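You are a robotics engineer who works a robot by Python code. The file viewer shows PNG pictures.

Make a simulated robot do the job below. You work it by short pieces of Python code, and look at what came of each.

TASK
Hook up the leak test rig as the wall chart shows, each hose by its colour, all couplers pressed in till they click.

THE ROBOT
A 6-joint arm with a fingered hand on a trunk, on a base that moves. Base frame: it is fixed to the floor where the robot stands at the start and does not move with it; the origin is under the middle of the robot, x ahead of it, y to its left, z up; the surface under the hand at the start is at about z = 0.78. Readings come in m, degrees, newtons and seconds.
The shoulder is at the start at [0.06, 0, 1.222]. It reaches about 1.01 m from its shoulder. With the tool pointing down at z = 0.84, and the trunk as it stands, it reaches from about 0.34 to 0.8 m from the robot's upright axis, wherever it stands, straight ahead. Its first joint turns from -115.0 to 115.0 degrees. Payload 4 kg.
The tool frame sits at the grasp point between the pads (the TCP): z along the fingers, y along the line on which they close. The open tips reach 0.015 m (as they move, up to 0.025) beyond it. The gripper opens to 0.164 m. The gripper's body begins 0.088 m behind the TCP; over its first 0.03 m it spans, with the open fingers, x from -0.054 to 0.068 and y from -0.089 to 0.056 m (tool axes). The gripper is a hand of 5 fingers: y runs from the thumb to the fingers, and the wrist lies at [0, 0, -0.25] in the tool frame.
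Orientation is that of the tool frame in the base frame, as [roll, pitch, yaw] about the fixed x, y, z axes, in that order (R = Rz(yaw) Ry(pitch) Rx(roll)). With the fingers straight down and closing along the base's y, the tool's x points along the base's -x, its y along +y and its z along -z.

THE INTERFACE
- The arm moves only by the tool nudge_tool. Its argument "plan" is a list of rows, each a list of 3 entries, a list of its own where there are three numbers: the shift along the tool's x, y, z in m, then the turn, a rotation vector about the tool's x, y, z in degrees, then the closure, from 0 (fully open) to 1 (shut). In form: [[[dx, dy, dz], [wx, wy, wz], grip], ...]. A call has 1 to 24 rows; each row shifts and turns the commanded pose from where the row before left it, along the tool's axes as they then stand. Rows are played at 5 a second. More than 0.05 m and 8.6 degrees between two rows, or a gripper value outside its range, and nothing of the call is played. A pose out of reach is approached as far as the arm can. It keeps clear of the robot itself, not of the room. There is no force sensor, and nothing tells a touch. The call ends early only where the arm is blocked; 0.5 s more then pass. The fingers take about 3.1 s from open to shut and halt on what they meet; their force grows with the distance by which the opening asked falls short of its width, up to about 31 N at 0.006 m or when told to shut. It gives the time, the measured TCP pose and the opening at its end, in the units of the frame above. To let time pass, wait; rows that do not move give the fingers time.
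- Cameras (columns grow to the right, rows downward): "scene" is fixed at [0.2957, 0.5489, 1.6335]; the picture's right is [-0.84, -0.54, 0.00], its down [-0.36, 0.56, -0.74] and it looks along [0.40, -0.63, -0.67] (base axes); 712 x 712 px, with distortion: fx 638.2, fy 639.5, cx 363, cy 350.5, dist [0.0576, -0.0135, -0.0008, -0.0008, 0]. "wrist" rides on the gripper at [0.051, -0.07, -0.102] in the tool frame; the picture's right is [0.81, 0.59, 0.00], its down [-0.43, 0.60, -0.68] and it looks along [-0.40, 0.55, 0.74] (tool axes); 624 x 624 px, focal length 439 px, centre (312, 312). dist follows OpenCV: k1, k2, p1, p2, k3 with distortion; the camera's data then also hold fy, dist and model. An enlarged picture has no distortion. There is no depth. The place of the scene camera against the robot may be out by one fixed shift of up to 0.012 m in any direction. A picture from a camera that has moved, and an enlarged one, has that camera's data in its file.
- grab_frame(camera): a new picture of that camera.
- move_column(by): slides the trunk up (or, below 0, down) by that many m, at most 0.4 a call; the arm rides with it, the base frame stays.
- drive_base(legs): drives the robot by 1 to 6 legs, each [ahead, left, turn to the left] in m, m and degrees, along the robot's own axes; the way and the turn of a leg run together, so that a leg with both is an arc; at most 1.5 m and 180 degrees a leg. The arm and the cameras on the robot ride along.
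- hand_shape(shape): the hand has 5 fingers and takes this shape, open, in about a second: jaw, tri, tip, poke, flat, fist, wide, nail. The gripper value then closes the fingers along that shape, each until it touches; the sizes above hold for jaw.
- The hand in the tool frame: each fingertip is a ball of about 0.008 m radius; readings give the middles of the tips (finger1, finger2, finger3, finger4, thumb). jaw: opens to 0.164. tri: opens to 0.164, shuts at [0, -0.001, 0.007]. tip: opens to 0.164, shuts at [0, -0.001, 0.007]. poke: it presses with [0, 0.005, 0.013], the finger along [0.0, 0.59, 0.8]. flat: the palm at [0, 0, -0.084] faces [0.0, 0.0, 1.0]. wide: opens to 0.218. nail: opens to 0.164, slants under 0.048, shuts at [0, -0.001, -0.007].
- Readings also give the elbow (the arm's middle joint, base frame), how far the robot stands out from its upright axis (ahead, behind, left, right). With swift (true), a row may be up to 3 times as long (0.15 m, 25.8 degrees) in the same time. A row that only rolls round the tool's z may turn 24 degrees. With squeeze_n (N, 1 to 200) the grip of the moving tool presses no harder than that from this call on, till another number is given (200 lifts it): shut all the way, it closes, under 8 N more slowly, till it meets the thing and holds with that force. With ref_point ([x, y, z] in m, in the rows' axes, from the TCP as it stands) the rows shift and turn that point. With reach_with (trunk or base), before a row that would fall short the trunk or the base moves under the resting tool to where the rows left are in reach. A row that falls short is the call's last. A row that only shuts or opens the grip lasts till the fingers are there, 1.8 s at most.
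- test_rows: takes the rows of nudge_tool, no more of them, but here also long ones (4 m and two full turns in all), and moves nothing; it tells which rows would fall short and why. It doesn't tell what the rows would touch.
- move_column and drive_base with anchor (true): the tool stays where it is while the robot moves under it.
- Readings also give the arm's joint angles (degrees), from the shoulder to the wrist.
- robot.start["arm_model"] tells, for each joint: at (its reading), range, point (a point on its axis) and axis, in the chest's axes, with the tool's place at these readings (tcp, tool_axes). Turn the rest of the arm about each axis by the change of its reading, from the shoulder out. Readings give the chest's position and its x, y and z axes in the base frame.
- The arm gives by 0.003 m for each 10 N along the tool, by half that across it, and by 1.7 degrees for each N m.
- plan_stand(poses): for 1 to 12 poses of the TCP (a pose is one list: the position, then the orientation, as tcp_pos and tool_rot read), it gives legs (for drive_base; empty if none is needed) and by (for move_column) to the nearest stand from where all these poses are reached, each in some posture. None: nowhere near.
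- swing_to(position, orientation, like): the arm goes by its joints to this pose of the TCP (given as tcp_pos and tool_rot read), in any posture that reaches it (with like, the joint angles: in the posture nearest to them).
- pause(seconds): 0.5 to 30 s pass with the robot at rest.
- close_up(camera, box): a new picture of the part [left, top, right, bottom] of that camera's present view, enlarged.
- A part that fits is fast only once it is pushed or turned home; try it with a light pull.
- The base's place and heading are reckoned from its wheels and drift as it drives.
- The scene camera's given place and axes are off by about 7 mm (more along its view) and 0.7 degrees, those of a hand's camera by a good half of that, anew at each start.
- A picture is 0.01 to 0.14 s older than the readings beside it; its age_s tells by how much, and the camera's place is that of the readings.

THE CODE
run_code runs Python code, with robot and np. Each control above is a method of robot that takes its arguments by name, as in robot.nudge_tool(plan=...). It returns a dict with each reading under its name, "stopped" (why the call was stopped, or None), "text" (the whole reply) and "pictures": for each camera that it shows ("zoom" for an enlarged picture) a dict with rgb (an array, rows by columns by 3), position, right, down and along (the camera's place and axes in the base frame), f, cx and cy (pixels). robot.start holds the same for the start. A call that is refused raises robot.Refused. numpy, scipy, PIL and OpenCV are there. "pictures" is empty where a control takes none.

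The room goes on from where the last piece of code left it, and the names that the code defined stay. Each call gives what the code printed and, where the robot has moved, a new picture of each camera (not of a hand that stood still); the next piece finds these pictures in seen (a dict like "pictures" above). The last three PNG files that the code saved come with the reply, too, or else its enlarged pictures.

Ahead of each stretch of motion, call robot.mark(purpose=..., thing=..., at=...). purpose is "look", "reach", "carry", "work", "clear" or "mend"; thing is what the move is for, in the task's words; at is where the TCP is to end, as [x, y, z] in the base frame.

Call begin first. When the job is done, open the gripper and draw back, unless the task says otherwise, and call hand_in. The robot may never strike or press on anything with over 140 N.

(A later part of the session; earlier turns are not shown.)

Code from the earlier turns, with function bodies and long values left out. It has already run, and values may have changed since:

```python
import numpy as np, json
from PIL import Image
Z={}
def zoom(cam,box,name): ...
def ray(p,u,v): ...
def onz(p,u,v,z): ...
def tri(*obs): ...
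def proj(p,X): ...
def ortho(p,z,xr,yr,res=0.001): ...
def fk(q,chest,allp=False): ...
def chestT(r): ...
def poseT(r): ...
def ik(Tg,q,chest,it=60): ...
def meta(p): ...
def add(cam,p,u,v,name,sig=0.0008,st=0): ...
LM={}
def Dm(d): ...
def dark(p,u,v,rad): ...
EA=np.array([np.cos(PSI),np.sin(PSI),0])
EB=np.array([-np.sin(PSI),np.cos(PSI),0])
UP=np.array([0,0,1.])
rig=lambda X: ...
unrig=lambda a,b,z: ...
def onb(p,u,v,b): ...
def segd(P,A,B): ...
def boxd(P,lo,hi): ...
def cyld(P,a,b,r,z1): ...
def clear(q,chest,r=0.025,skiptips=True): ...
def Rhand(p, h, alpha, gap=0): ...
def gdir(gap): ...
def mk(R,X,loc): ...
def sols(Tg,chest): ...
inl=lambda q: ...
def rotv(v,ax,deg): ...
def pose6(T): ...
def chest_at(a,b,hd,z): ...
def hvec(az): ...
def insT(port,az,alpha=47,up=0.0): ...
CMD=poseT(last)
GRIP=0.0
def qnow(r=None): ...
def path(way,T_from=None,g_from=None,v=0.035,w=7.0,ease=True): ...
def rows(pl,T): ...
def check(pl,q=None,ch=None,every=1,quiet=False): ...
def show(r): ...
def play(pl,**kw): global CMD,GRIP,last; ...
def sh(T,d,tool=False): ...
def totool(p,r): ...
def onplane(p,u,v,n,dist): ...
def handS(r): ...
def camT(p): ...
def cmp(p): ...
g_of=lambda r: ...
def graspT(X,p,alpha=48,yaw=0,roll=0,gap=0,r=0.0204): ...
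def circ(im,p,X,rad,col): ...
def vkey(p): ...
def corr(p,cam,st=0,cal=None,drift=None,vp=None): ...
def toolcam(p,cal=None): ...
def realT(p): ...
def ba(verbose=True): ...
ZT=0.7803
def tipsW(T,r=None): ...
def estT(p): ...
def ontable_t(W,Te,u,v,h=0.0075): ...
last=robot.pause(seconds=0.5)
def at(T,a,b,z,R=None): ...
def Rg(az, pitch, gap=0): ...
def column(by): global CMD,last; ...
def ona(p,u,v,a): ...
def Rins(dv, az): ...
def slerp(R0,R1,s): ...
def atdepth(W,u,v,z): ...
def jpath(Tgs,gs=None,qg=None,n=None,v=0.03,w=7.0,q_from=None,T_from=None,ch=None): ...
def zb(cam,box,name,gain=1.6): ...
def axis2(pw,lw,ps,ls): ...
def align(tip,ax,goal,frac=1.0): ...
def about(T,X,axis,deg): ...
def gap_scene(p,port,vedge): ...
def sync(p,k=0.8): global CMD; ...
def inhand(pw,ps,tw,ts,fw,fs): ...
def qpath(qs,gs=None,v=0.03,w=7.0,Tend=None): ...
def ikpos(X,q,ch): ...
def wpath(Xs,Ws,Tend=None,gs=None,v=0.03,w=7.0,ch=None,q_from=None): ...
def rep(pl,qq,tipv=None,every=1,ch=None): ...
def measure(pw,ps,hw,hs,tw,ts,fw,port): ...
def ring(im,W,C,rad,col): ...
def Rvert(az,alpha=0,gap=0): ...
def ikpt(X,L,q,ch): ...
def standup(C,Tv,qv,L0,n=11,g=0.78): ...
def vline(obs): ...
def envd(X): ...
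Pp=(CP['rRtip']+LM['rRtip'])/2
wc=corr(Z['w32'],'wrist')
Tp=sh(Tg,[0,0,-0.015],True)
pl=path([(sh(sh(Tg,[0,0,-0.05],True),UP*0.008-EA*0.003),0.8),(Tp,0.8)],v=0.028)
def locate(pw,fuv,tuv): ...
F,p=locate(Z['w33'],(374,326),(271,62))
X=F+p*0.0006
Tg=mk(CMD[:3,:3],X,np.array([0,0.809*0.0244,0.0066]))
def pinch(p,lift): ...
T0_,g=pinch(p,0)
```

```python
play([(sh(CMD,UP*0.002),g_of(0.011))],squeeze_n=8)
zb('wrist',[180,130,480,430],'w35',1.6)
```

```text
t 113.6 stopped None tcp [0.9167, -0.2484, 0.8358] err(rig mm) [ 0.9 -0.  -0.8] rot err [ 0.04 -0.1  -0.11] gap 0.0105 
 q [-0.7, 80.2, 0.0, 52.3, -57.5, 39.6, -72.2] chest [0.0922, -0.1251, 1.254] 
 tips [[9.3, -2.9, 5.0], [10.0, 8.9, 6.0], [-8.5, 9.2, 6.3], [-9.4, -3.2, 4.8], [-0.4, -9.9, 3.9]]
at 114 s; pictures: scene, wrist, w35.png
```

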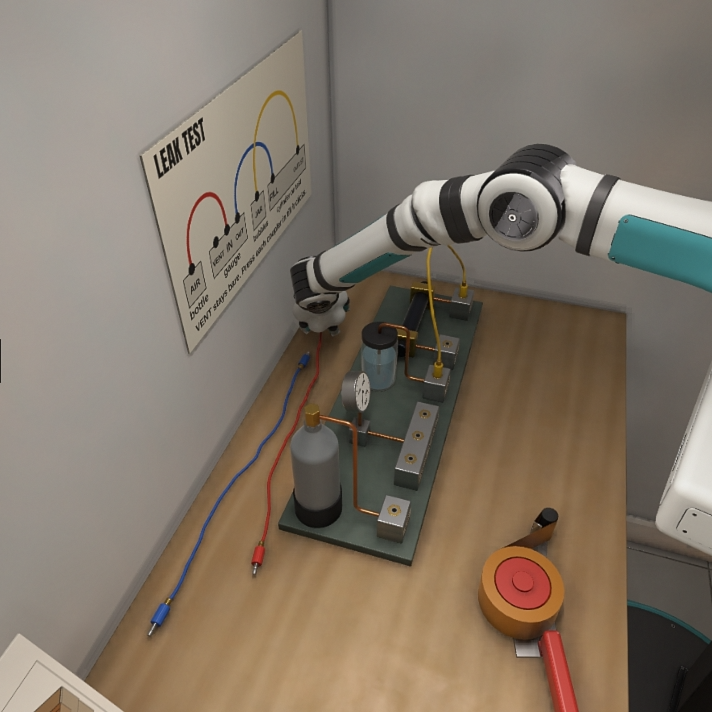

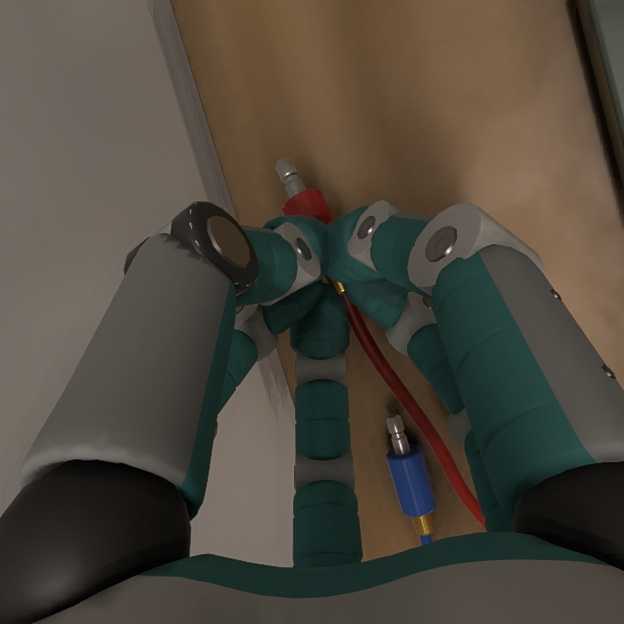

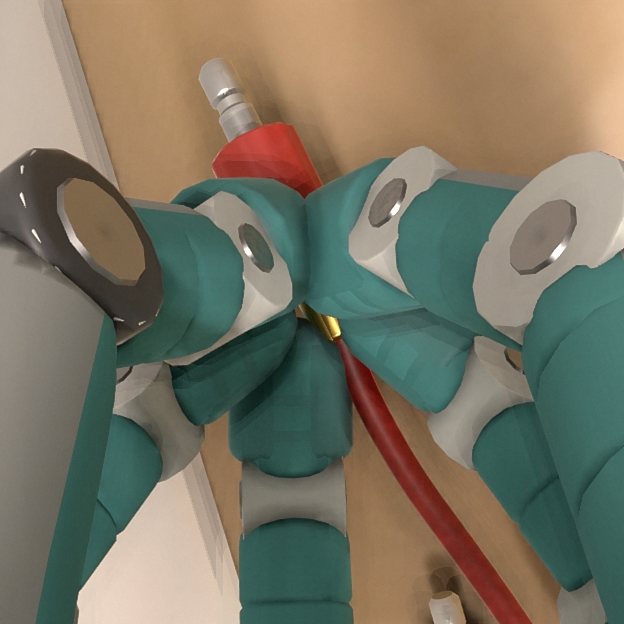

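```python
ch=chestT(last)
for dz in (0,0.08,0.17):
    c2=sh(ch,UP*dz)
    for (a,b,z) in [(0.74,-0.35,1.48),(0.60,-0.36,1.47),(0.46,-0.49,1.36)]:
        out=[]
        for az,pt in [(10,0),(25,0),(40,0),(25,15),(40,-10),(0,20)]:
            q,e=ik(at(CMD,a,b,z,Rg(az,pt)),[0,10,110,-90,60,-60],c2)
            out.append(((az,pt),np.round(q).astype(int).tolist() if (e<1e-3 and inl(q)) else 'x'))
        print(dz,(a,b,z),out)
```

```text
0 (0.74, -0.35, 1.48) [((10, 0), 'x'), ((25, 0), [-20, 16, 95, -97, 71, -68]), ((40, 0), [-17, 7, 106, -108, 54, -62]), ((25, 15), [-19, 14, 87, -78, 66, -84]), ((40, -10), [-16, 10, 109, -121, 62, -50]), ((0, 20), 'x')]
0 (0.6, -0.36, 1.47) [((10, 0), 'x'), ((25, 0), [-20, -6, 121, -99, 71, -63]), ((40, 0), [-15, -15, 130, -110, 54, -58]), ((25, 15), [-19, -8, 114, -81, 65, -79]), ((40, -10), [-15, -12, 133, -124, 63, -46]), ((0, 20), 'x')]
0 (0.46, -0.49, 1.36) [((10, 0), [-1, -7, 140, -108, 72, -44]), ((25, 0), 'x'), ((40, 0), 'x'), ((25, 15), 'x'), ((40, -10), 'x'), ((0, 20), [-1, -8, 127, -79, 68, -66])]
0.08 (0.74, -0.35, 1.48) [((10, 0), 'x'), ((25, 0), [-20, 20, 100, -101, 72, -58]), ((40, 0), [-17, 12, 112, -115, 58, -49]), ((25, 15), [-19, 17, 95, -83, 65, -72]), ((40, -10), [-16, 16, 113, -125, 68, -40]), ((0, 20), 'x')]
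0.08 (0.6, -0.36, 1.47) [((10, 0), 'x'), ((25, 0), [-20, 0, 127, -103, 74, -50]), ((40, 0), [-15, -8, 136, -118, 59, -44]), ((25, 15), [-19, -4, 122, -86, 64, -66]), ((40, -10), [-15, -3, 138, -129, 71, -34]), ((0, 20), 'x')]
0.08 (0.46, -0.49, 1.36) [((10, 0), [-1, 5, 143, -111, 77, -30]), ((25, 0), 'x'), ((40, 0), 'x'), ((25, 15), 'x'), ((40, -10), 'x'), ((0, 20), [-1, -1, 133, -84, 66, -52])]
0.17 (0.74, -0.35, 1.48) [((10, 0), 'x'), ((25, 0), [-20, 27, 104, -104, 75, -47]), ((40, 0), [-17, 20, 115, -120, 64, -37]), ((25, 15), [-19, 22, 101, -89, 64, -60]), ((40, -10), [-16, 25, 115, -128, 75, -30]), ((0, 20), 'x')]
0.17 (0.6, -0.36, 1.47) [((10, 0), 'x'), ((25, 0), [-20, 11, 131, -106, 77, -36]), ((40, 0), [-15, 3, 141, -125, 67, -29]), ((25, 15), [-19, 3, 128, -93, 64, -51]), ((40, -10), 'x'), ((0, 20), 'x')]
0.17 (0.46, -0.49, 1.36) [((10, 0), 'x'), ((25, 0), 'x'), ((40, 0), 'x'), ((25, 15), 'x'), ((40, -10), 'x'), ((0, 20), [-1, 11, 135, -91, 65, -36])]
at 114 s; pictures: none, as the robot has not moved
```

```python
way=[(at(CMD,0.792,-0.472,0.96,Rg(13,44)),GRIP),(at(CMD,0.768,-0.44,1.13,Rg(22,16)),GRIP),(at(CMD,0.755,-0.41,1.265,Rg(28,0)),GRIP)]
plA=path(way,v=0.035,w=7)
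q,w=check(plA,every=2)
way2=[(at(CMD,0.75,-0.345,1.335,Rg(28,-2)),GRIP),(at(CMD,0.742,-0.34,1.46,Rg(28,-2)),GRIP)]
plB=path(way2,way[-1][0],v=0.02); q2,w2=check(plB,q,every=3); print(len(plA),len(plB))
if inl(q) and inl(q2) and w[0]>0.004:
    play(plA); zb('wrist',[180,130,480,430],'w36',1.6)
```

```text
0 [ 0.808 -0.491  0.853] [ -1  78  55 -59  40 -71]   (0.019, 'wall', 'f')
2 [ 0.798 -0.479  0.919] [ -3  68  65 -63  44 -68]   (0.028, 'wall', 'f')
4 [ 0.788 -0.467  0.985] [ -5  60  75 -72  47 -62]   (0.034, 'wall', 'f')
6 [ 0.778 -0.455  1.051] [ -8  52  85 -86  52 -51]   (0.049, 'wall', 'f')
8 [ 0.77  -0.443  1.117] [-10  46  93 -98  59 -43]   (0.062, 'wall', 'f')
10 [ 0.762 -0.429  1.183] [ -12   39   99 -106   64  -40]   (0.074, 'wall', 'f')
12 [ 0.756 -0.414  1.249] [ -13   34  103 -112   68  -39]   (0.084, 'wall', 'f')
13 [ 0.755 -0.41   1.265] [ -13   32  104 -113   69  -39]   (0.086, 'wall', 'f')
0 [ 0.755 -0.401  1.271] [ -14   32  104 -113   70  -40]   (0.087, 'wall', 'f')
3 [ 0.752 -0.356  1.31 ] [ -19   28  104 -108   73  -45]   (0.089, 'wall', 'f')
6 [ 0.748 -0.343  1.356] [ -20   24  104 -106   73  -50]   (0.094, 'wall', 'f')
9 [ 0.743 -0.341  1.41 ] [ -21   19  102 -104   71  -56]   (0.098, 'wall', 'f')
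12 [ 0.742 -0.34   1.46 ] [ -21   16   99 -102   70  -63]   (0.099, 'wall', 'f')
14 13
t 116.9 stopped None tcp [0.8401, -0.1829, 1.2662] err(rig mm) [1.2 0.9 1.2] rot err [-0.2   0.13  0.1 ] gap 0.0085 
 q [-13.1, 32.1, 0.0, 104.1, -113.1, 69.1, -39.3] chest [0.0917, -0.1256, 1.2542] 
 tips [[9.3, -2.9, 5.0], [9.2, 8.5, 6.4], [-9.4, 8.8, 7.7], [-9.4, -3.2, 4.8], [-1.0, -9.6, 6.3]]
at 117 s; pictures: scene, wrist, w36.png
```

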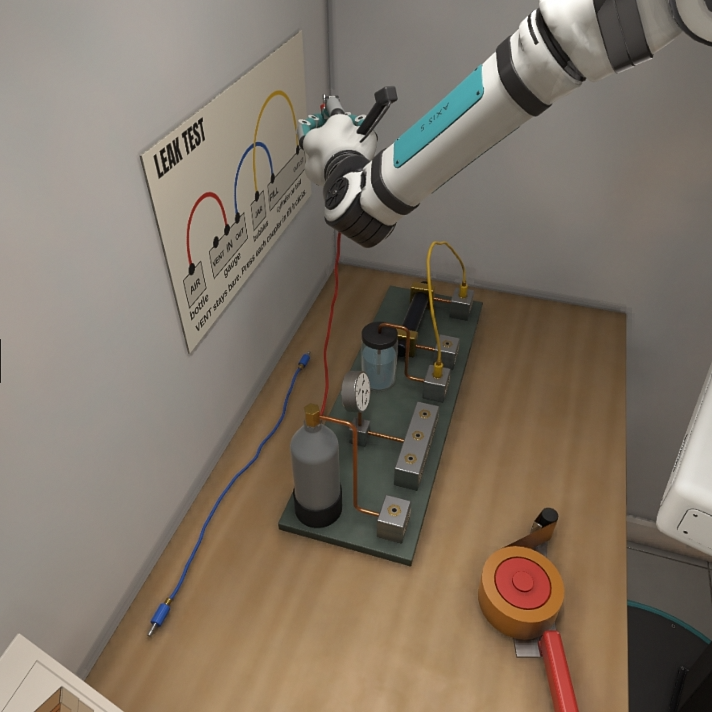

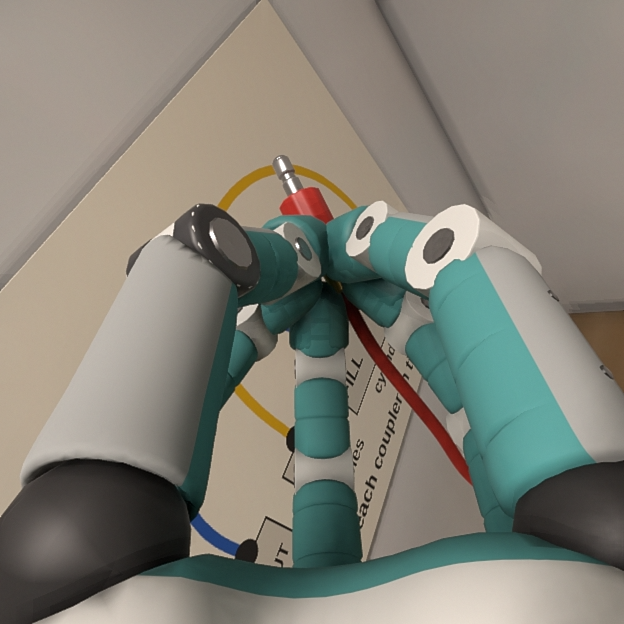

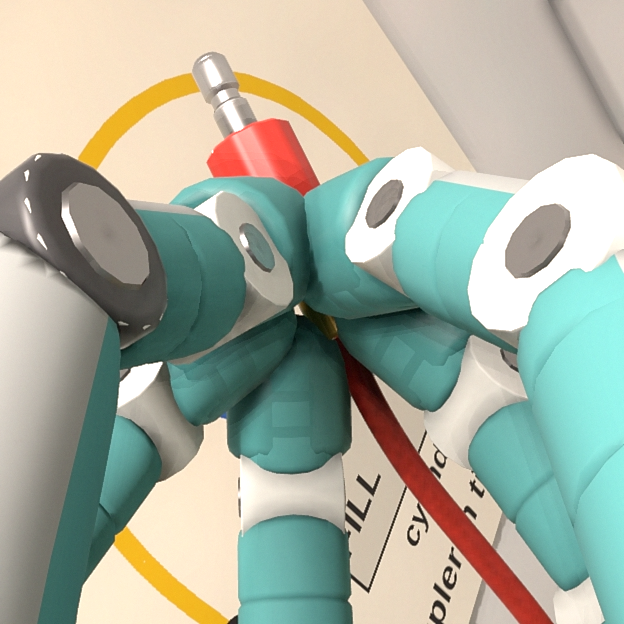

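```python
play(plB); zb('wrist',[180,130,480,430],'w36',1.3)
```

```text
t 120.2 stopped None tcp [0.81, -0.1207, 1.4596] err(rig mm) [ 2.6 -1.  -0.4] rot err [-0.5   0.13 -0.1 ] gap 0.0063 
 q [-20.7, 15.5, 0.0, 98.5, -101.3, 69.5, -63.6] chest [0.0912, -0.1254, 1.2542] 
 tips [[11.3, -4.8, 7.1], [6.7, 10.2, 7.2], [-7.0, 10.2, 6.6], [-11.0, -2.7, 7.5], [-0.3, -11.7, 7.6]]
at 120 s; pictures: scene, wrist, w36.png
```

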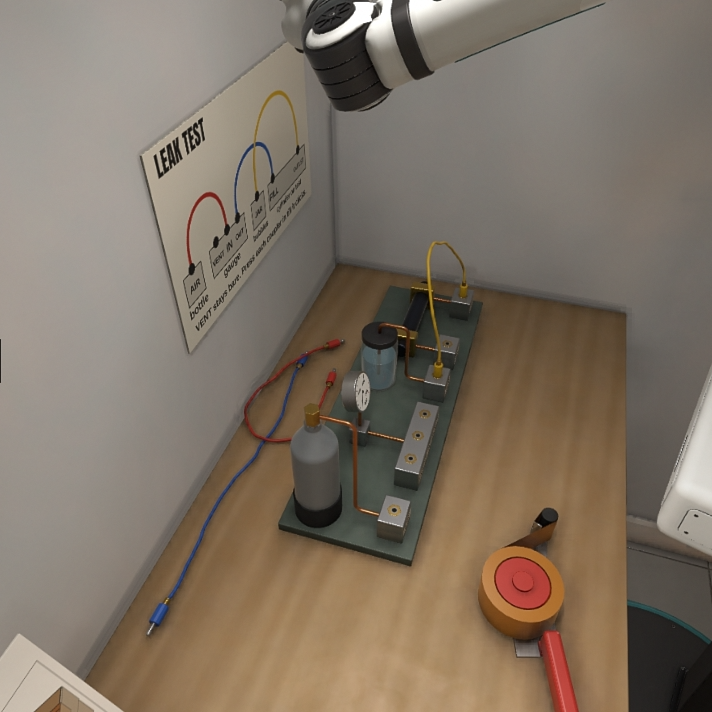

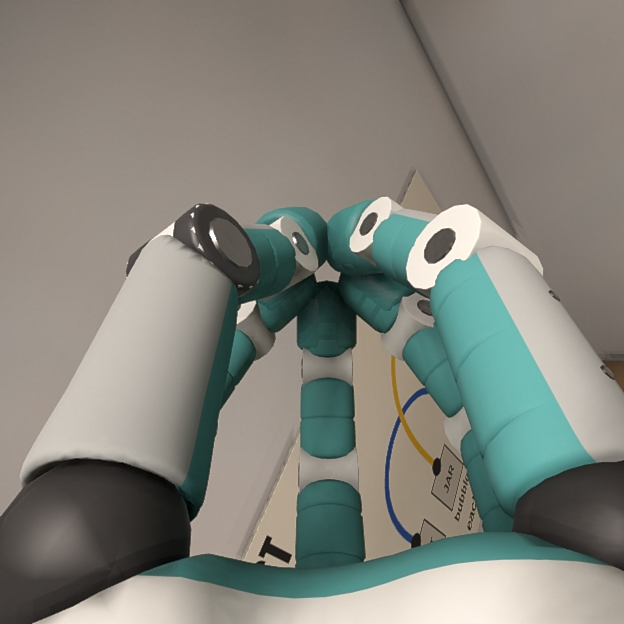

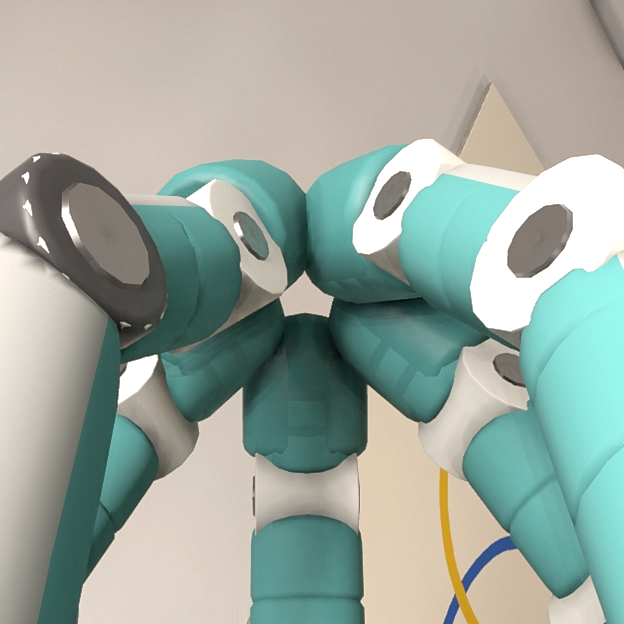

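```python
p=zb('scene',[225,310,385,470],'s37',1.5); p2=zb('scene',[285,322,365,402],'s38',1.7)
Image.fromarray(ortho(corr(seen['scene'],'scene'),0.785,(0.6,1.05),(-0.45,0.25),0.0008)).save('o.png')
```

```text
at 120 s; pictures: s37.png, s38.png, o.png
```

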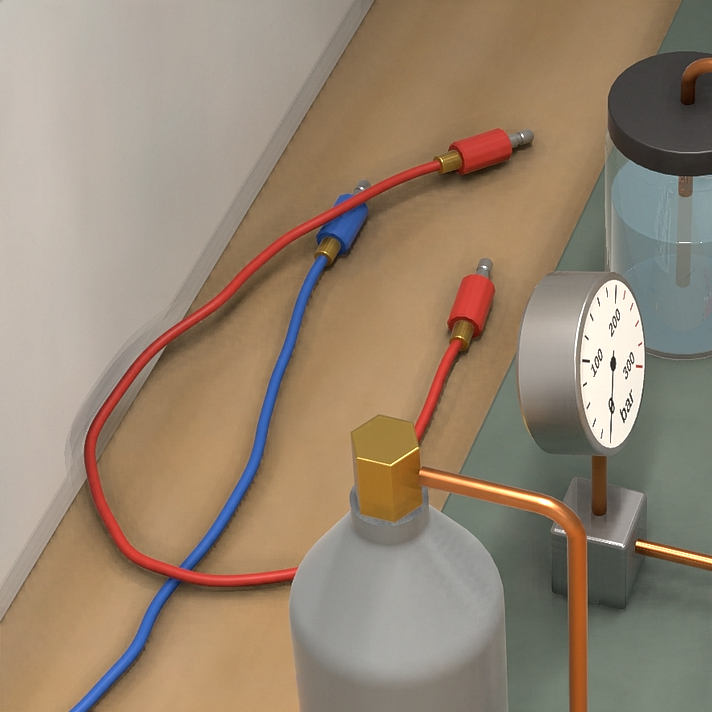

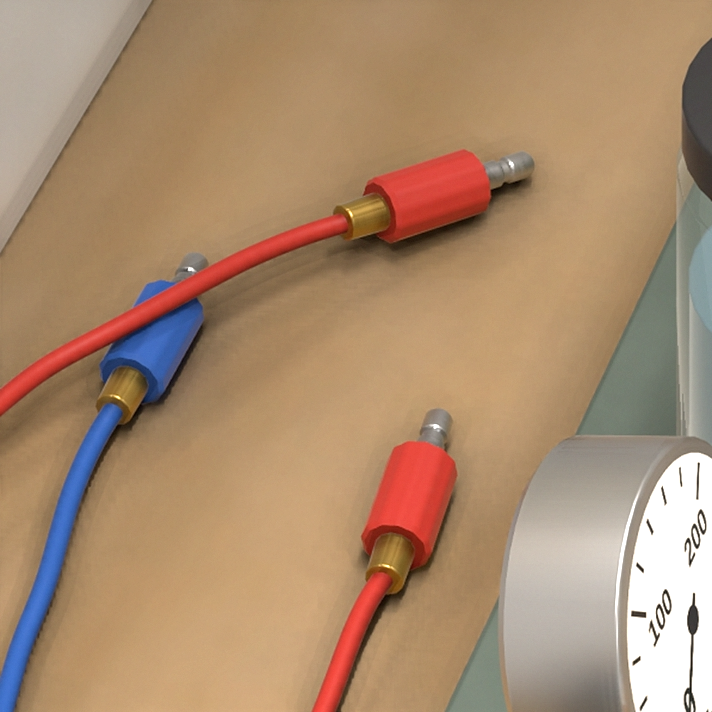

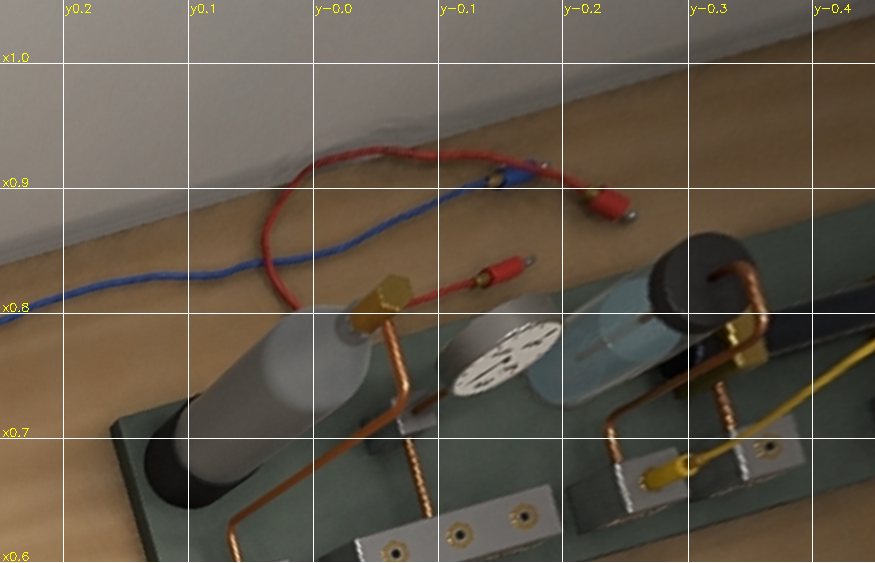

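```python
sc=corr(Z['s38'],'scene'); E={}
for n,(f,t) in dict(B=((384,578),(436,421)),A=((343,222),(522,166)),blue=((114,410),(192,267))).items():
    F=onz(sc,*f,ZT+0.0075); P=onz(sc,*t,ZT+0.0075); p=(P-F)/np.linalg.norm(P-F); E[n]=(F,p); print(n,rig(F),rig(P),np.linalg.norm(P-F),'az',np.degrees(np.arctan2(p@EA,-p@EB)))
ch=chestT(last)
def scan(n,yaws,rolls,al=51):
  for yaw in yaws:
    for roll in rolls:
        F,p=E[n]; X=F+p*0.0003; X[2]=ZT+0.007; Tg=graspT(X,p,al,yaw,roll,0,0.0244); q,e=ik(Tg,[0,80,55,-55,50,-70],ch)
        T=fk(q,ch);H=handS(0.0244);Xs=H[:,:3]@T[:3,:3].T+T[:3,3];D=envd(Xs)
        print(n,yaw,roll,np.round(q),round(e,4),clear(q,ch,0.0244),{k:float(round((D[k]-H[:,3]).min(),4)) for k in ('jar','wall','gauge','board')})
scan('B',(0,-8,-14),(-3,-8)); scan('A',(15,25,35),(0,6))
```

```text
B [ 0.7536 -0.3494  0.7878] [ 0.7588 -0.3987  0.7878] 0.04957108300744938 az 6.092236912495495
A [ 0.8005 -0.4549  0.7878] [ 0.7678 -0.4855  0.7878] 0.04484351240905607 az -46.934231062675046
blue [ 0.8274 -0.3811  0.7878] [ 0.8278 -0.4303  0.7878] 0.049194521657483864 az 0.4979417486847623
B 0 -3 [-12.  79.  62. -55.  50. -60.] 0.0 (-0.008, 'board', 'f') {'jar': 0.0038, 'wall': 0.0617, 'gauge': 0.0216, 'board': -0.0081}
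B 0 -8 [-13.  82.  55. -50.  56. -68.] 0.0 (-0.007, 'board', 'f') {'jar': 0.0086, 'wall': 0.0546, 'gauge': 0.0291, 'board': -0.0072}
B -8 -3 [-12.  82.  54. -49.  57. -60.] 0.0 (-0.005, 'board', 'f') {'jar': 0.0088, 'wall': 0.0525, 'gauge': 0.0285, 'board': -0.0052}
B -8 -8 [-12.  86.  46. -45.  63. -68.] 0.0 (-0.004, 'board', 'f') {'jar': 0.0127, 'wall': 0.0341, 'gauge': 0.0364, 'board': -0.0044}
B -14 -3 [-12.  85.  48. -45.  62. -60.] 0.0 (-0.003, 'board', 'f') {'jar': 0.0132, 'wall': 0.0374, 'gauge': 0.0339, 'board': -0.0028}
B -14 -8 [-12.  90.  38. -41.  69. -67.] 0.0 (-0.002, 'board', 'f') {'jar': 0.0164, 'wall': 0.0192, 'gauge': 0.042, 'board': -0.0019}
A 15 0 [ -4.  97.  21. -35.  80. -59.] 0.0685 (-0.011, 'jar', 'f') {'jar': -0.011, 'wall': 0.008, 'gauge': 0.0895, 'board': -0.0029}
A 15 6 [ -4.  98.  21. -38.  76. -54.] 0.0488 (0.001, 'jar', 'f') {'jar': 0.0009, 'wall': 0.0087, 'gauge': 0.0901, 'board': 0.0066}
A 25 0 [ -4.  98.  21. -38.  74. -65.] 0.0448 (0.008, 'board', 'f') {'jar': 0.012, 'wall': 0.009, 'gauge': 0.0922, 'board': 0.0082}
A 25 6 [ -4.  98.  21. -41.  70. -60.] 0.0245 (0.011, 'wall', 'wrist') {'jar': 0.0123, 'wall': 0.0107, 'gauge': 0.0884, 'board': 0.0139}
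A 35 0 [ -4.  98.  21. -42.  68. -71.] 0.0207 (0.011, 'wall', 'wrist') {'jar': 0.0334, 'wall': 0.011, 'gauge': 0.0884, 'board': 0.0213}
A 35 6 [ -4.  99.  19. -45.  64. -66.] 0.0 (0.013, 'wall', 'wrist') {'jar': 0.0309, 'wall': 0.0132, 'gauge': 0.0838, 'board': 0.027}
at 120 s; pictures: none, as the robot has not moved
```

```python
F,p=E['B']
def btest(yaw,roll,sa,r=0.029,up=0.0):
    X=F+p*0.0135+EA*sa; X[2]=ZT+0.008+up+0.588*r*np.sin(np.radians(abs(roll))); Tg=graspT(X,p,51,yaw,roll,0,r); q,e=ik(Tg,[-10,80,55,-55,50,-70],ch)
    T=fk(q,ch);H=handS(r);Xs=H[:,:3]@T[:3,:3].T+T[:3,3];D=envd(Xs)
    print(yaw,roll,sa,np.round(q),round(e,4),{k:float(round((D[k]-H[:,3]).min(),4)) for k in ('jar','wall','gauge','board')},clear(q,ch,r)); return Tg
for a in [(-6,-12,0.001),(-10,-10,0.001),(-6,-12,0.003),(-8,-8,0.006),(-6,-4,0.010),(-6,-2,0.014)]: btest(*a)
for up in (0.005,0.01): btest(-6,-12,0.001,up=up)
```

```text
-6 -12 0.001 [-11.  89.  40. -44.  67. -75.] 0.0 {'jar': 0.0086, 'wall': 0.0218, 'gauge': 0.049, 'board': -0.0008} (-0.001, 'board', 'f')
-10 -10 0.001 [-11.  89.  38. -43.  68. -72.] 0.0 {'jar': 0.0076, 'wall': 0.0192, 'gauge': 0.0495, 'board': -0.001} (-0.001, 'board', 'f')
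-6 -12 0.003 [-11.  89.  39. -44.  67. -76.] 0.0 {'jar': 0.0105, 'wall': 0.0198, 'gauge': 0.0508, 'board': 0.0006} (0.001, 'board', 'f')
-8 -8 0.006 [-11.  87.  43. -45.  64. -70.] 0.0 {'jar': 0.0092, 'wall': 0.0265, 'gauge': 0.0492, 'board': 0.0017} (0.002, 'board', 'f')
-6 -4 0.01 [-11.  84.  50. -49.  57. -65.] 0.0 {'jar': 0.0078, 'wall': 0.0423, 'gauge': 0.045, 'board': 0.0036} (0.004, 'board', 'f')
-6 -2 0.014 [-11.  83.  52. -50.  56. -63.] 0.0 {'jar': 0.0094, 'wall': 0.0458, 'gauge': 0.0455, 'board': 0.0063} (0.006, 'board', 'f')
-6 -12 0.001 [-11.  88.  41. -44.  67. -75.] 0.0 {'jar': 0.0086, 'wall': 0.0218, 'gauge': 0.049, 'board': 0.0034} (0.003, 'board', 'f')
-6 -12 0.001 [-11.  87.  42. -44.  67. -75.] 0.0 {'jar': 0.0086, 'wall': 0.0218, 'gauge': 0.049, 'board': 0.006} (0.006, 'board', 'f')
at 120 s; pictures: none, as the robot has not moved
```

```python
sync(Z['w36'])
P1=btest(-6,-12,0.002); P0=sh(P1,[0,0,-0.04],True); gB=g_of(0.029)
Wm=at(CMD,0.765,-0.335,1.12,slerp(CMD[:3,:3],P0[:3,:3],0.65)); Wn=sh(sh(P1,[0,0,-0.06],True),UP*0.06)
pl=path([(Wm,gB),(Wn,gB),(P0,gB)],v=0.045,w=8); q,w=check(pl,every=2)
robot.mark(purpose='mend',thing='red hose coupler',at=[float(x) for x in P1[:3,3]])
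if inl(q) and w[0]>0.005:
    play(pl); zb('wrist',[180,100,480,400],'w39',1.6); cmp(Z['w39'])
```

```text
-6 -12 0.002 [-11.  89.  39. -44.  67. -76.] 0.0 {'jar': 0.0095, 'wall': 0.0208, 'gauge': 0.0499, 'board': -0.0001} (-0.0, 'board', 'f')
0 [ 0.745 -0.339  1.438] [-21  18  98 -99  70 -63]   (0.095, 'wall', 'f')
2 [ 0.752 -0.337  1.35 ] [-22  25  94 -89  72 -62]   (0.08, 'wall', 'f')
4 [ 0.758 -0.335  1.261] [-21  33  89 -79  71 -62]   (0.066, 'wall', 'f')
6 [ 0.763 -0.335  1.173] [-20  42  83 -69  70 -64]   (0.055, 'wall', 'f')
8 [ 0.766 -0.335  1.084] [-19  52  75 -60  69 -66]   (0.045, 'wall', 'f')
10 [ 0.77  -0.337  0.995] [-17  63  64 -50  69 -70]   (0.035, 'wall', 'wrist')
12 [ 0.771 -0.34   0.907] [-14  76  50 -42  71 -76]   (0.011, 'wall', 'wrist')
14 [ 0.768 -0.352  0.841] [-13  85  42 -43  69 -75]   (0.014, 'wall', 'wrist')
t 123.8 stopped None tcp [0.8382, -0.1253, 0.8431] err(rig mm) [ 2.9 -1.3  1.7] rot err [ 0.66 -0.33 -0.08] gap 0.0408 
 q [-13.3, 84.2, 0.0, 43.8, -43.8, 68.4, -74.3] chest [0.0928, -0.1249, 1.2533] 
 tips [[26.0, -9.9, 6.0], [17.3, 23.3, 6.1], [-17.1, 22.9, 6.7], [-28.2, -8.7, 7.2], [0.6, -28.2, 6.6]]
cam-derived err (rig mm) [ 1.9 -1.3  2.7] [ 0.47 -0.44  0.05]  fk err [ 0.9 -3.2  1.1]
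at 124 s; pictures: scene, wrist, w39.png
```

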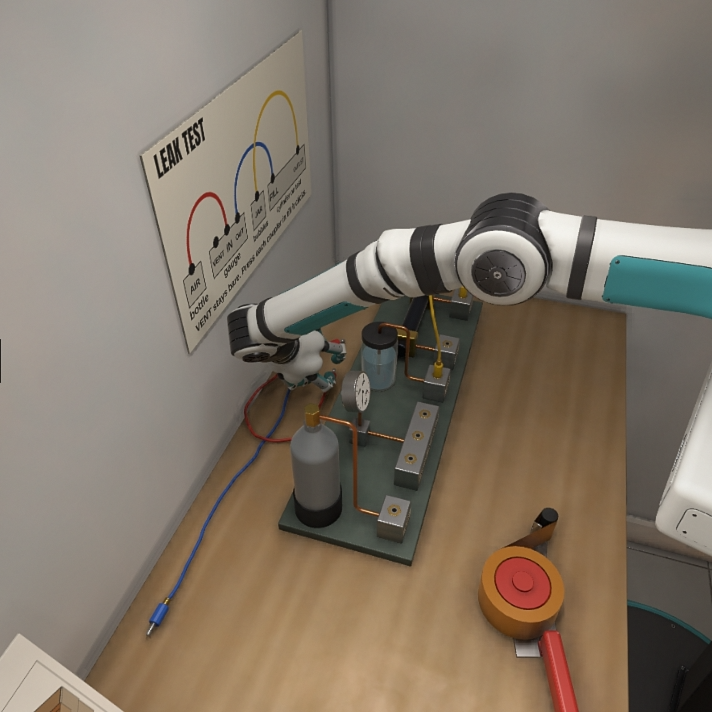

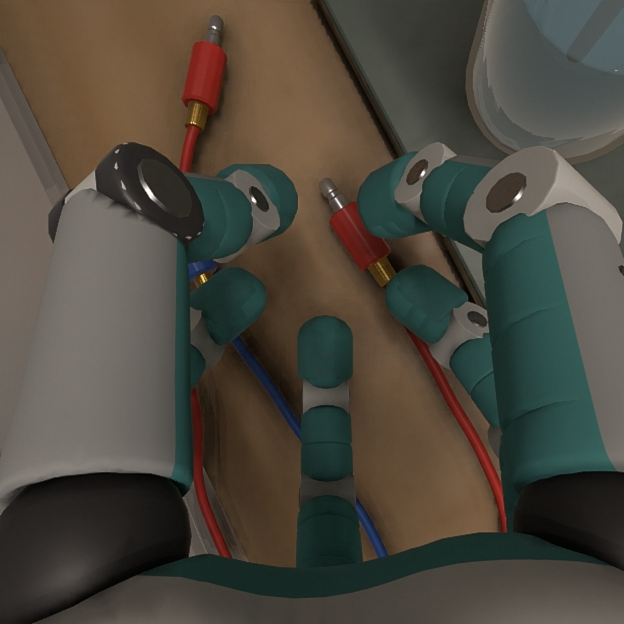

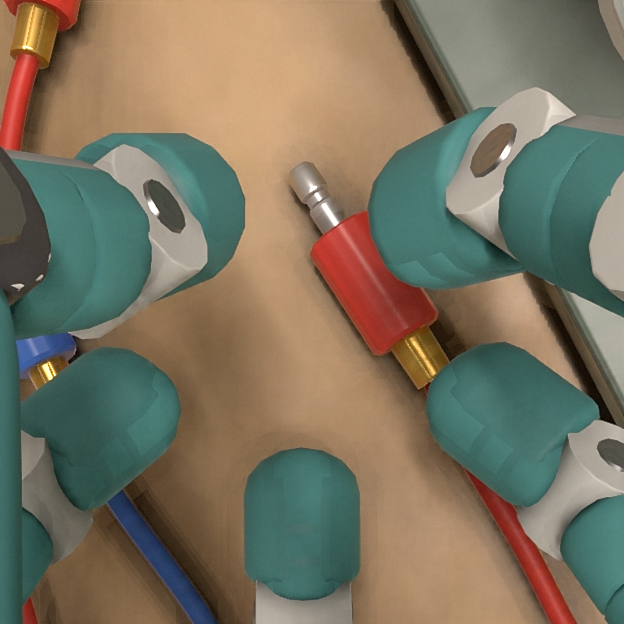

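```python
sync(Z['w39'],0.7); F,p=locate(Z['w39'],(435,377),(304,176))
print('board',[rig(onz(corr(Z['w39'],'wrist'),*uv,ZT+0.016)) for uv in [(398,0),(472,108)]])
P1=btest(-6,-12,0.002,up=0.0005); P2=btest(-6,-7,0.007,up=0.0); P3=btest(-6,-2,0.0125,up=-0.0008)
pl=path([(sh(P1,[0,0,-0.012],True),gB),(P1,gB)],v=0.013)+path([(P2,gB),(P3,gB)],P1,gB,v=0.005,w=2.5)
play(pl); zb('wrist',[180,130,480,430],'w40',1.6); cmp(Z['w40']); print(tipsW(estT(Z['w40']))-[0,0,ZT+0.008])
```

```text
in tool [0.0044 0.0415 0.0403] [-0.0002  0.0025  0.0712] len 0.05000787832961841
[ 0.7533 -0.347   0.7878] [ 0.0987 -0.9951  0.    ]
board [array([ 0.7266, -0.415 ,  0.7963]), array([ 0.7238, -0.3894,  0.7963])]
-6 -12 0.002 [-11.  89.  39. -44.  68. -75.] 0.0 {'jar': 0.0103, 'wall': 0.0201, 'gauge': 0.0491, 'board': 0.0001} (0.0, 'board', 'f')
-6 -7 0.007 [-11.  85.  46. -46.  61. -69.] 0.0 {'jar': 0.0092, 'wall': 0.0334, 'gauge': 0.0459, 'board': 0.0014} (0.001, 'board', 'f')
-6 -2 0.0125 [-11.  83.  52. -50.  56. -62.] 0.0 {'jar': 0.0088, 'wall': 0.0466, 'gauge': 0.0432, 'board': 0.0048} (0.005, 'board', 'f')
t 126.2 stopped None tcp [0.8419, -0.1483, 0.8063] err(rig mm) [-0.2 -1.6 -1.4] rot err [-0.41  0.36 -0.04] gap 0.0415 
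 q [-11.0, 82.7, 0.0, 52.1, -49.2, 55.6, -62.6] chest [0.0927, -0.1244, 1.2549] 
 tips [[26.0, -9.9, 6.0], [18.5, 22.5, 6.3], [-16.2, 21.2, 4.2], [-28.2, -8.7, 7.2], [0.6, -28.2, 6.6]]
cam-derived err (rig mm) [ 1.2 -2.4 -2. ] [-0.49  0.13 -0.04]  fk err [ 0.8 -2.1  0.9]
[[ 0.7424 -0.3881  0.0205]
 [ 0.7493 -0.363  -0.0002]
 [ 0.7841 -0.363   0.0009]
 [ 0.7965 -0.3884  0.0167]
 [ 0.7681 -0.403   0.0305]]
at 126 s; pictures: scene, wrist, w40.png
```

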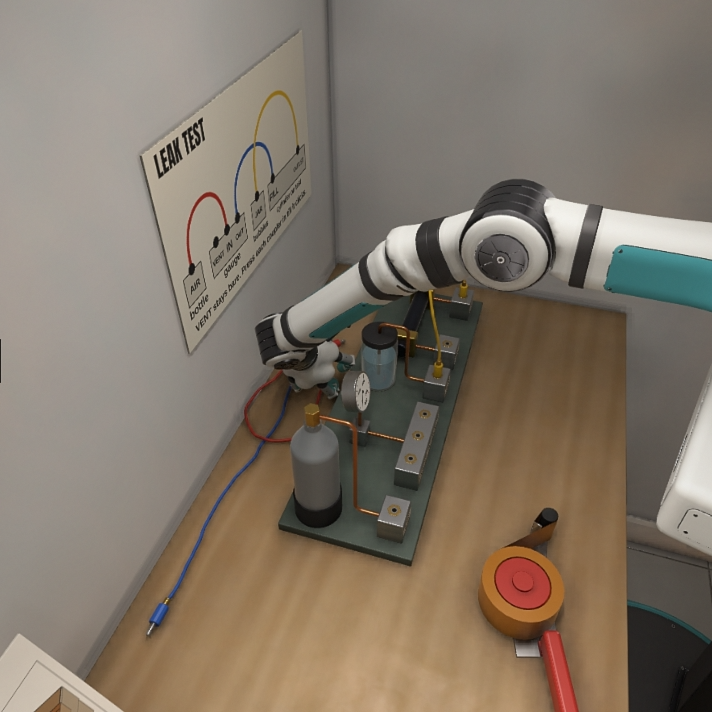

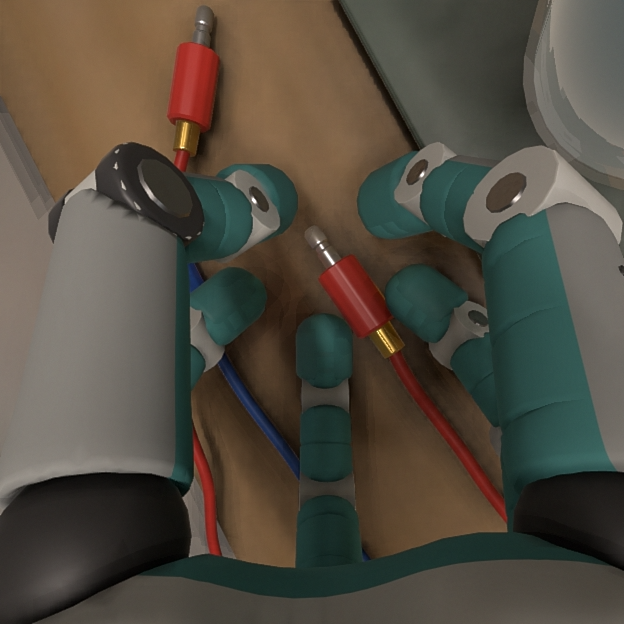

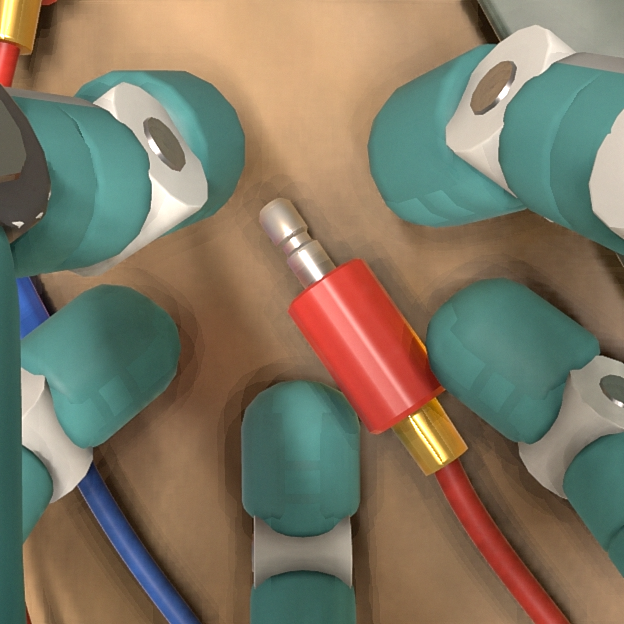

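```python
F,p=locate(Z['w40'],(446,461),(279,216))
mid=CMD[:3,:3]@np.mean([last['fingertips'][1],last['fingertips'][2]],axis=0)+CMD[:3,3]; s=(mid-F)@p; print('along',s)
def bpinch(p,back,rfin=0.012):
    T0_=CMD.copy(); g=g_of(rfin)
    play([(sh(T0_,-UP*0.0006-p*back),GRIP),(sh(T0_,-UP*0.0018-p*(back+0.001)),g_of(0.0245)),(sh(T0_,-UP*0.0034-p*(back+0.0025)),g_of(0.0205)),(sh(T0_,-UP*0.0036-p*(back+0.003)),g_of(0.0165)),(sh(T0_,-UP*0.001-p*(back+0.003)),g)],squeeze_n=8)
    return CMD.copy(),g
T0_,g=bpinch(p,max(0,s-0.014))
robot.mark(purpose='carry',thing='red hose coupler to AIR',at=[float(x) for x in LM['AIR']+[0,0,0.06]])
zb('wrist',[180,130,480,430],'w41',1.6)
play([(sh(T0_,UP*d+EA*d*0.1),g) for d in (0.004,0.012,0.022,0.032)])
zb('wrist',[180,130,480,430],'w42',1.6)
```

```text
in tool [ 0.0033  0.0356 -0.0039] [-0.0026 -0.0032  0.0269] len 0.04993890674232852
[ 0.7644 -0.3458  0.7878] [ 0.1118 -0.9937  0.    ]
along 0.016635238085818033
t 133.0 stopped None tcp [0.8416, -0.1435, 0.805] err(rig mm) [ 1.1 -1.3 -0.9] rot err [-0.04  0.21 -0.02] gap 0.0227 
 q [-11.5, 82.8, 0.0, 52.3, -49.3, 55.8, -62.0] chest [0.0926, -0.1244, 1.2544] 
 tips [[9.9, -2.9, 2.6], [12.9, 11.3, 4.1], [-13.7, 9.4, 3.9], [-9.6, -3.7, 2.6], [-0.2, -13.2, 2.1]]
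t 134.9 stopped None tcp [0.8441, -0.1434, 0.8382] err(rig mm) [ 0.3 -1.9  0.3] rot err [-0.04  0.13  0.05] gap 0.0225 
 q [-11.6, 78.1, 0.0, 56.2, -48.9, 56.3, -62.6] chest [0.0925, -0.1244, 1.2544] 
 tips [[9.9, -2.9, 2.6], [13.8, 9.8, 5.0], [-12.7, 9.6, 3.7], [-9.6, -3.7, 2.6], [-0.2, -13.2, 2.1]]
at 135 s; pictures: scene, wrist, w41.png, w42.png
```

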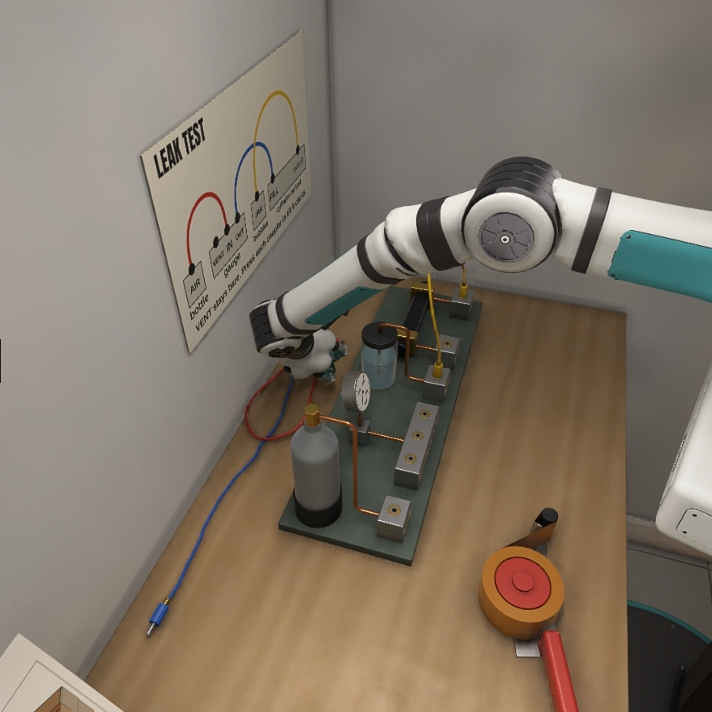

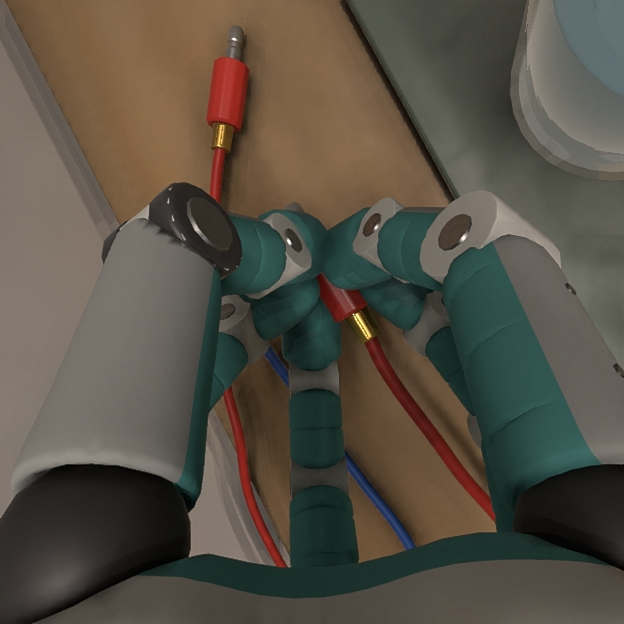

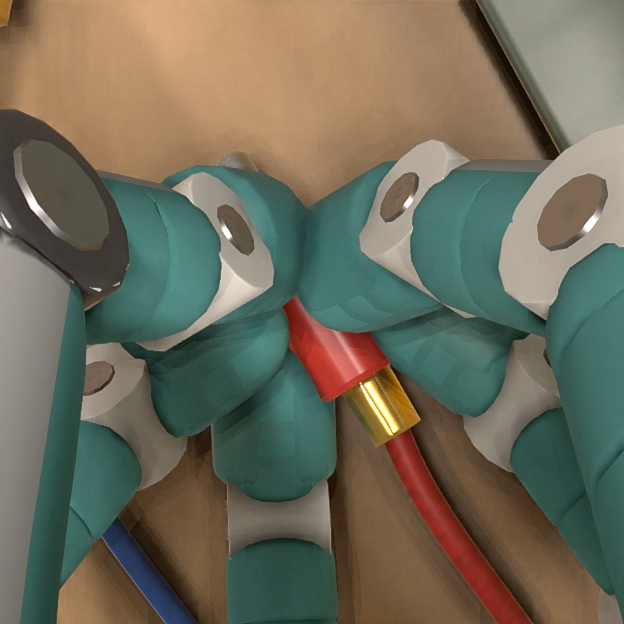

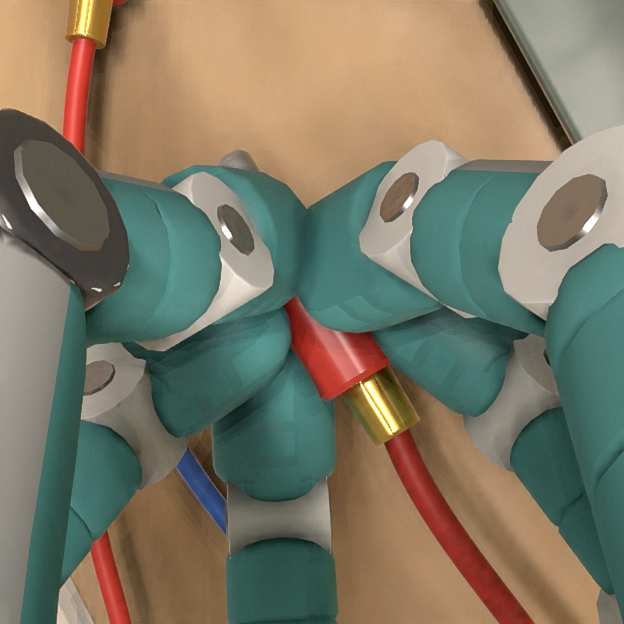

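```python
Wt=toolcam(Z['w42']); nx=np.array([1.,0,0])
for x0,x1 in [(0.001,-0.001),(0.0015,0.0),(0.001,-0.0025)]:
    Fe=onplane(Wt,399,433,nx,x0); Sh=onplane(Wt,362,378,nx,x0*0.8+x1*0.2); Pt=onplane(Wt,235,160,nx,x1); d=(Pt-Fe)/np.linalg.norm(Pt-Fe)
    print(Fe,Pt,np.linalg.norm(Pt-Fe),np.linalg.norm(Sh-Fe),'alpha',np.degrees(np.arccos(d[2])),[ (round((np.array(t)-Fe)@d*1000,1),round(np.linalg.norm(np.cross(np.array(t)-Fe,d))*1000,1)) for t in last['fingertips']])
print('ferrule width depth',Wt['f']*0.008/53.5,(Fe-Wt['position'])@Wt['along'])
```

```text
[ 0.001   0.0242 -0.0051] [-0.001  -0.0173  0.0237] 0.050581829443138604 0.010767111249105055 alpha 55.16238081796253 [(np.float64(26.3), np.float64(13.5)), (np.float64(17.1), np.float64(13.5)), (np.float64(17.5), np.float64(13.1)), (np.float64(27.7), np.float64(13.5)), (np.float64(34.8), np.float64(15.4))]
[ 0.0015  0.0231 -0.0063] [ 0.     -0.0185  0.021 ] 0.049733587381520686 0.010715621320531173 alpha 56.73946077512326 [(np.float64(26.3), np.float64(11.5)), (np.float64(16.9), np.float64(13.0)), (np.float64(17.2), np.float64(13.7)), (np.float64(27.6), np.float64(12.6)), (np.float64(35.0), np.float64(13.0))]
[ 0.001   0.0242 -0.0051] [-0.0025 -0.0156  0.0278] 0.051780787554734545 0.010612283580212909 alpha 50.43192354129105 [(np.float64(25.1), np.float64(15.5)), (np.float64(16.6), np.float64(14.0)), (np.float64(17.7), np.float64(12.8)), (np.float64(27.0), np.float64(14.7)), (np.float64(33.4), np.float64(18.3))]
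ferrule width depth 0.1365981308411215 0.14534879099709114
at 135 s; pictures: none, as the robot has not moved
```

```python
way=[(at(CMD,0.772,-0.378,0.96,Rg(3,47)),GRIP),(at(CMD,0.772,-0.40,1.13,Rg(18,20)),GRIP),(at(CMD,0.783,-0.435,1.27,Rg(28,3)),GRIP)]
plA=path(way,v=0.032,w=7); q,w=check(plA,every=2)
if inl(q) and w[0]>0.004:
    play(plA); zb('wrist',[180,130,480,430],'w43',1.3)
```

```text
0 [ 0.771 -0.371  0.854] [-12  76  58 -50  56 -62]   (0.016, 'jar', 'f')
2 [ 0.772 -0.375  0.916] [-12  67  66 -53  56 -62]   (0.038, 'jar', 'f')
4 [ 0.772 -0.38   0.979] [-13  60  73 -58  57 -60]   (0.045, 'wall', 'f')
6 [ 0.772 -0.387  1.041] [-14  53  81 -71  59 -54]   (0.049, 'wall', 'f')
8 [ 0.772 -0.396  1.103] [-15  47  88 -83  61 -50]   (0.054, 'wall', 'f')
10 [ 0.773 -0.407  1.164] [-14  42  93 -94  63 -47]   (0.058, 'wall', 'f')
12 [ 0.778 -0.422  1.225] [ -12   37   96 -104   64  -45]   (0.058, 'wall', 'f')
14 [ 0.783 -0.435  1.27 ] [ -11   34   98 -111   64  -44]   (0.058, 'wall', 'f')
t 140.6 stopped None tcp [0.871, -0.1999, 1.269] err(rig mm) [-1.8  1.  -1. ] rot err [-0.1   0.24 -0.09] gap 0.019 
 q [-10.7, 34.1, 0.0, 97.9, -111.3, 64.0, -43.8] chest [0.0931, -0.1243, 1.2551] 
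 tips [[9.5, -3.6, 1.7], [12.8, 9.8, 4.8], [-13.3, 9.8, 4.8], [-9.0, -3.6, 3.2], [0.9, -11.4, 3.9]]
at 141 s; pictures: scene, wrist, w43.png
```

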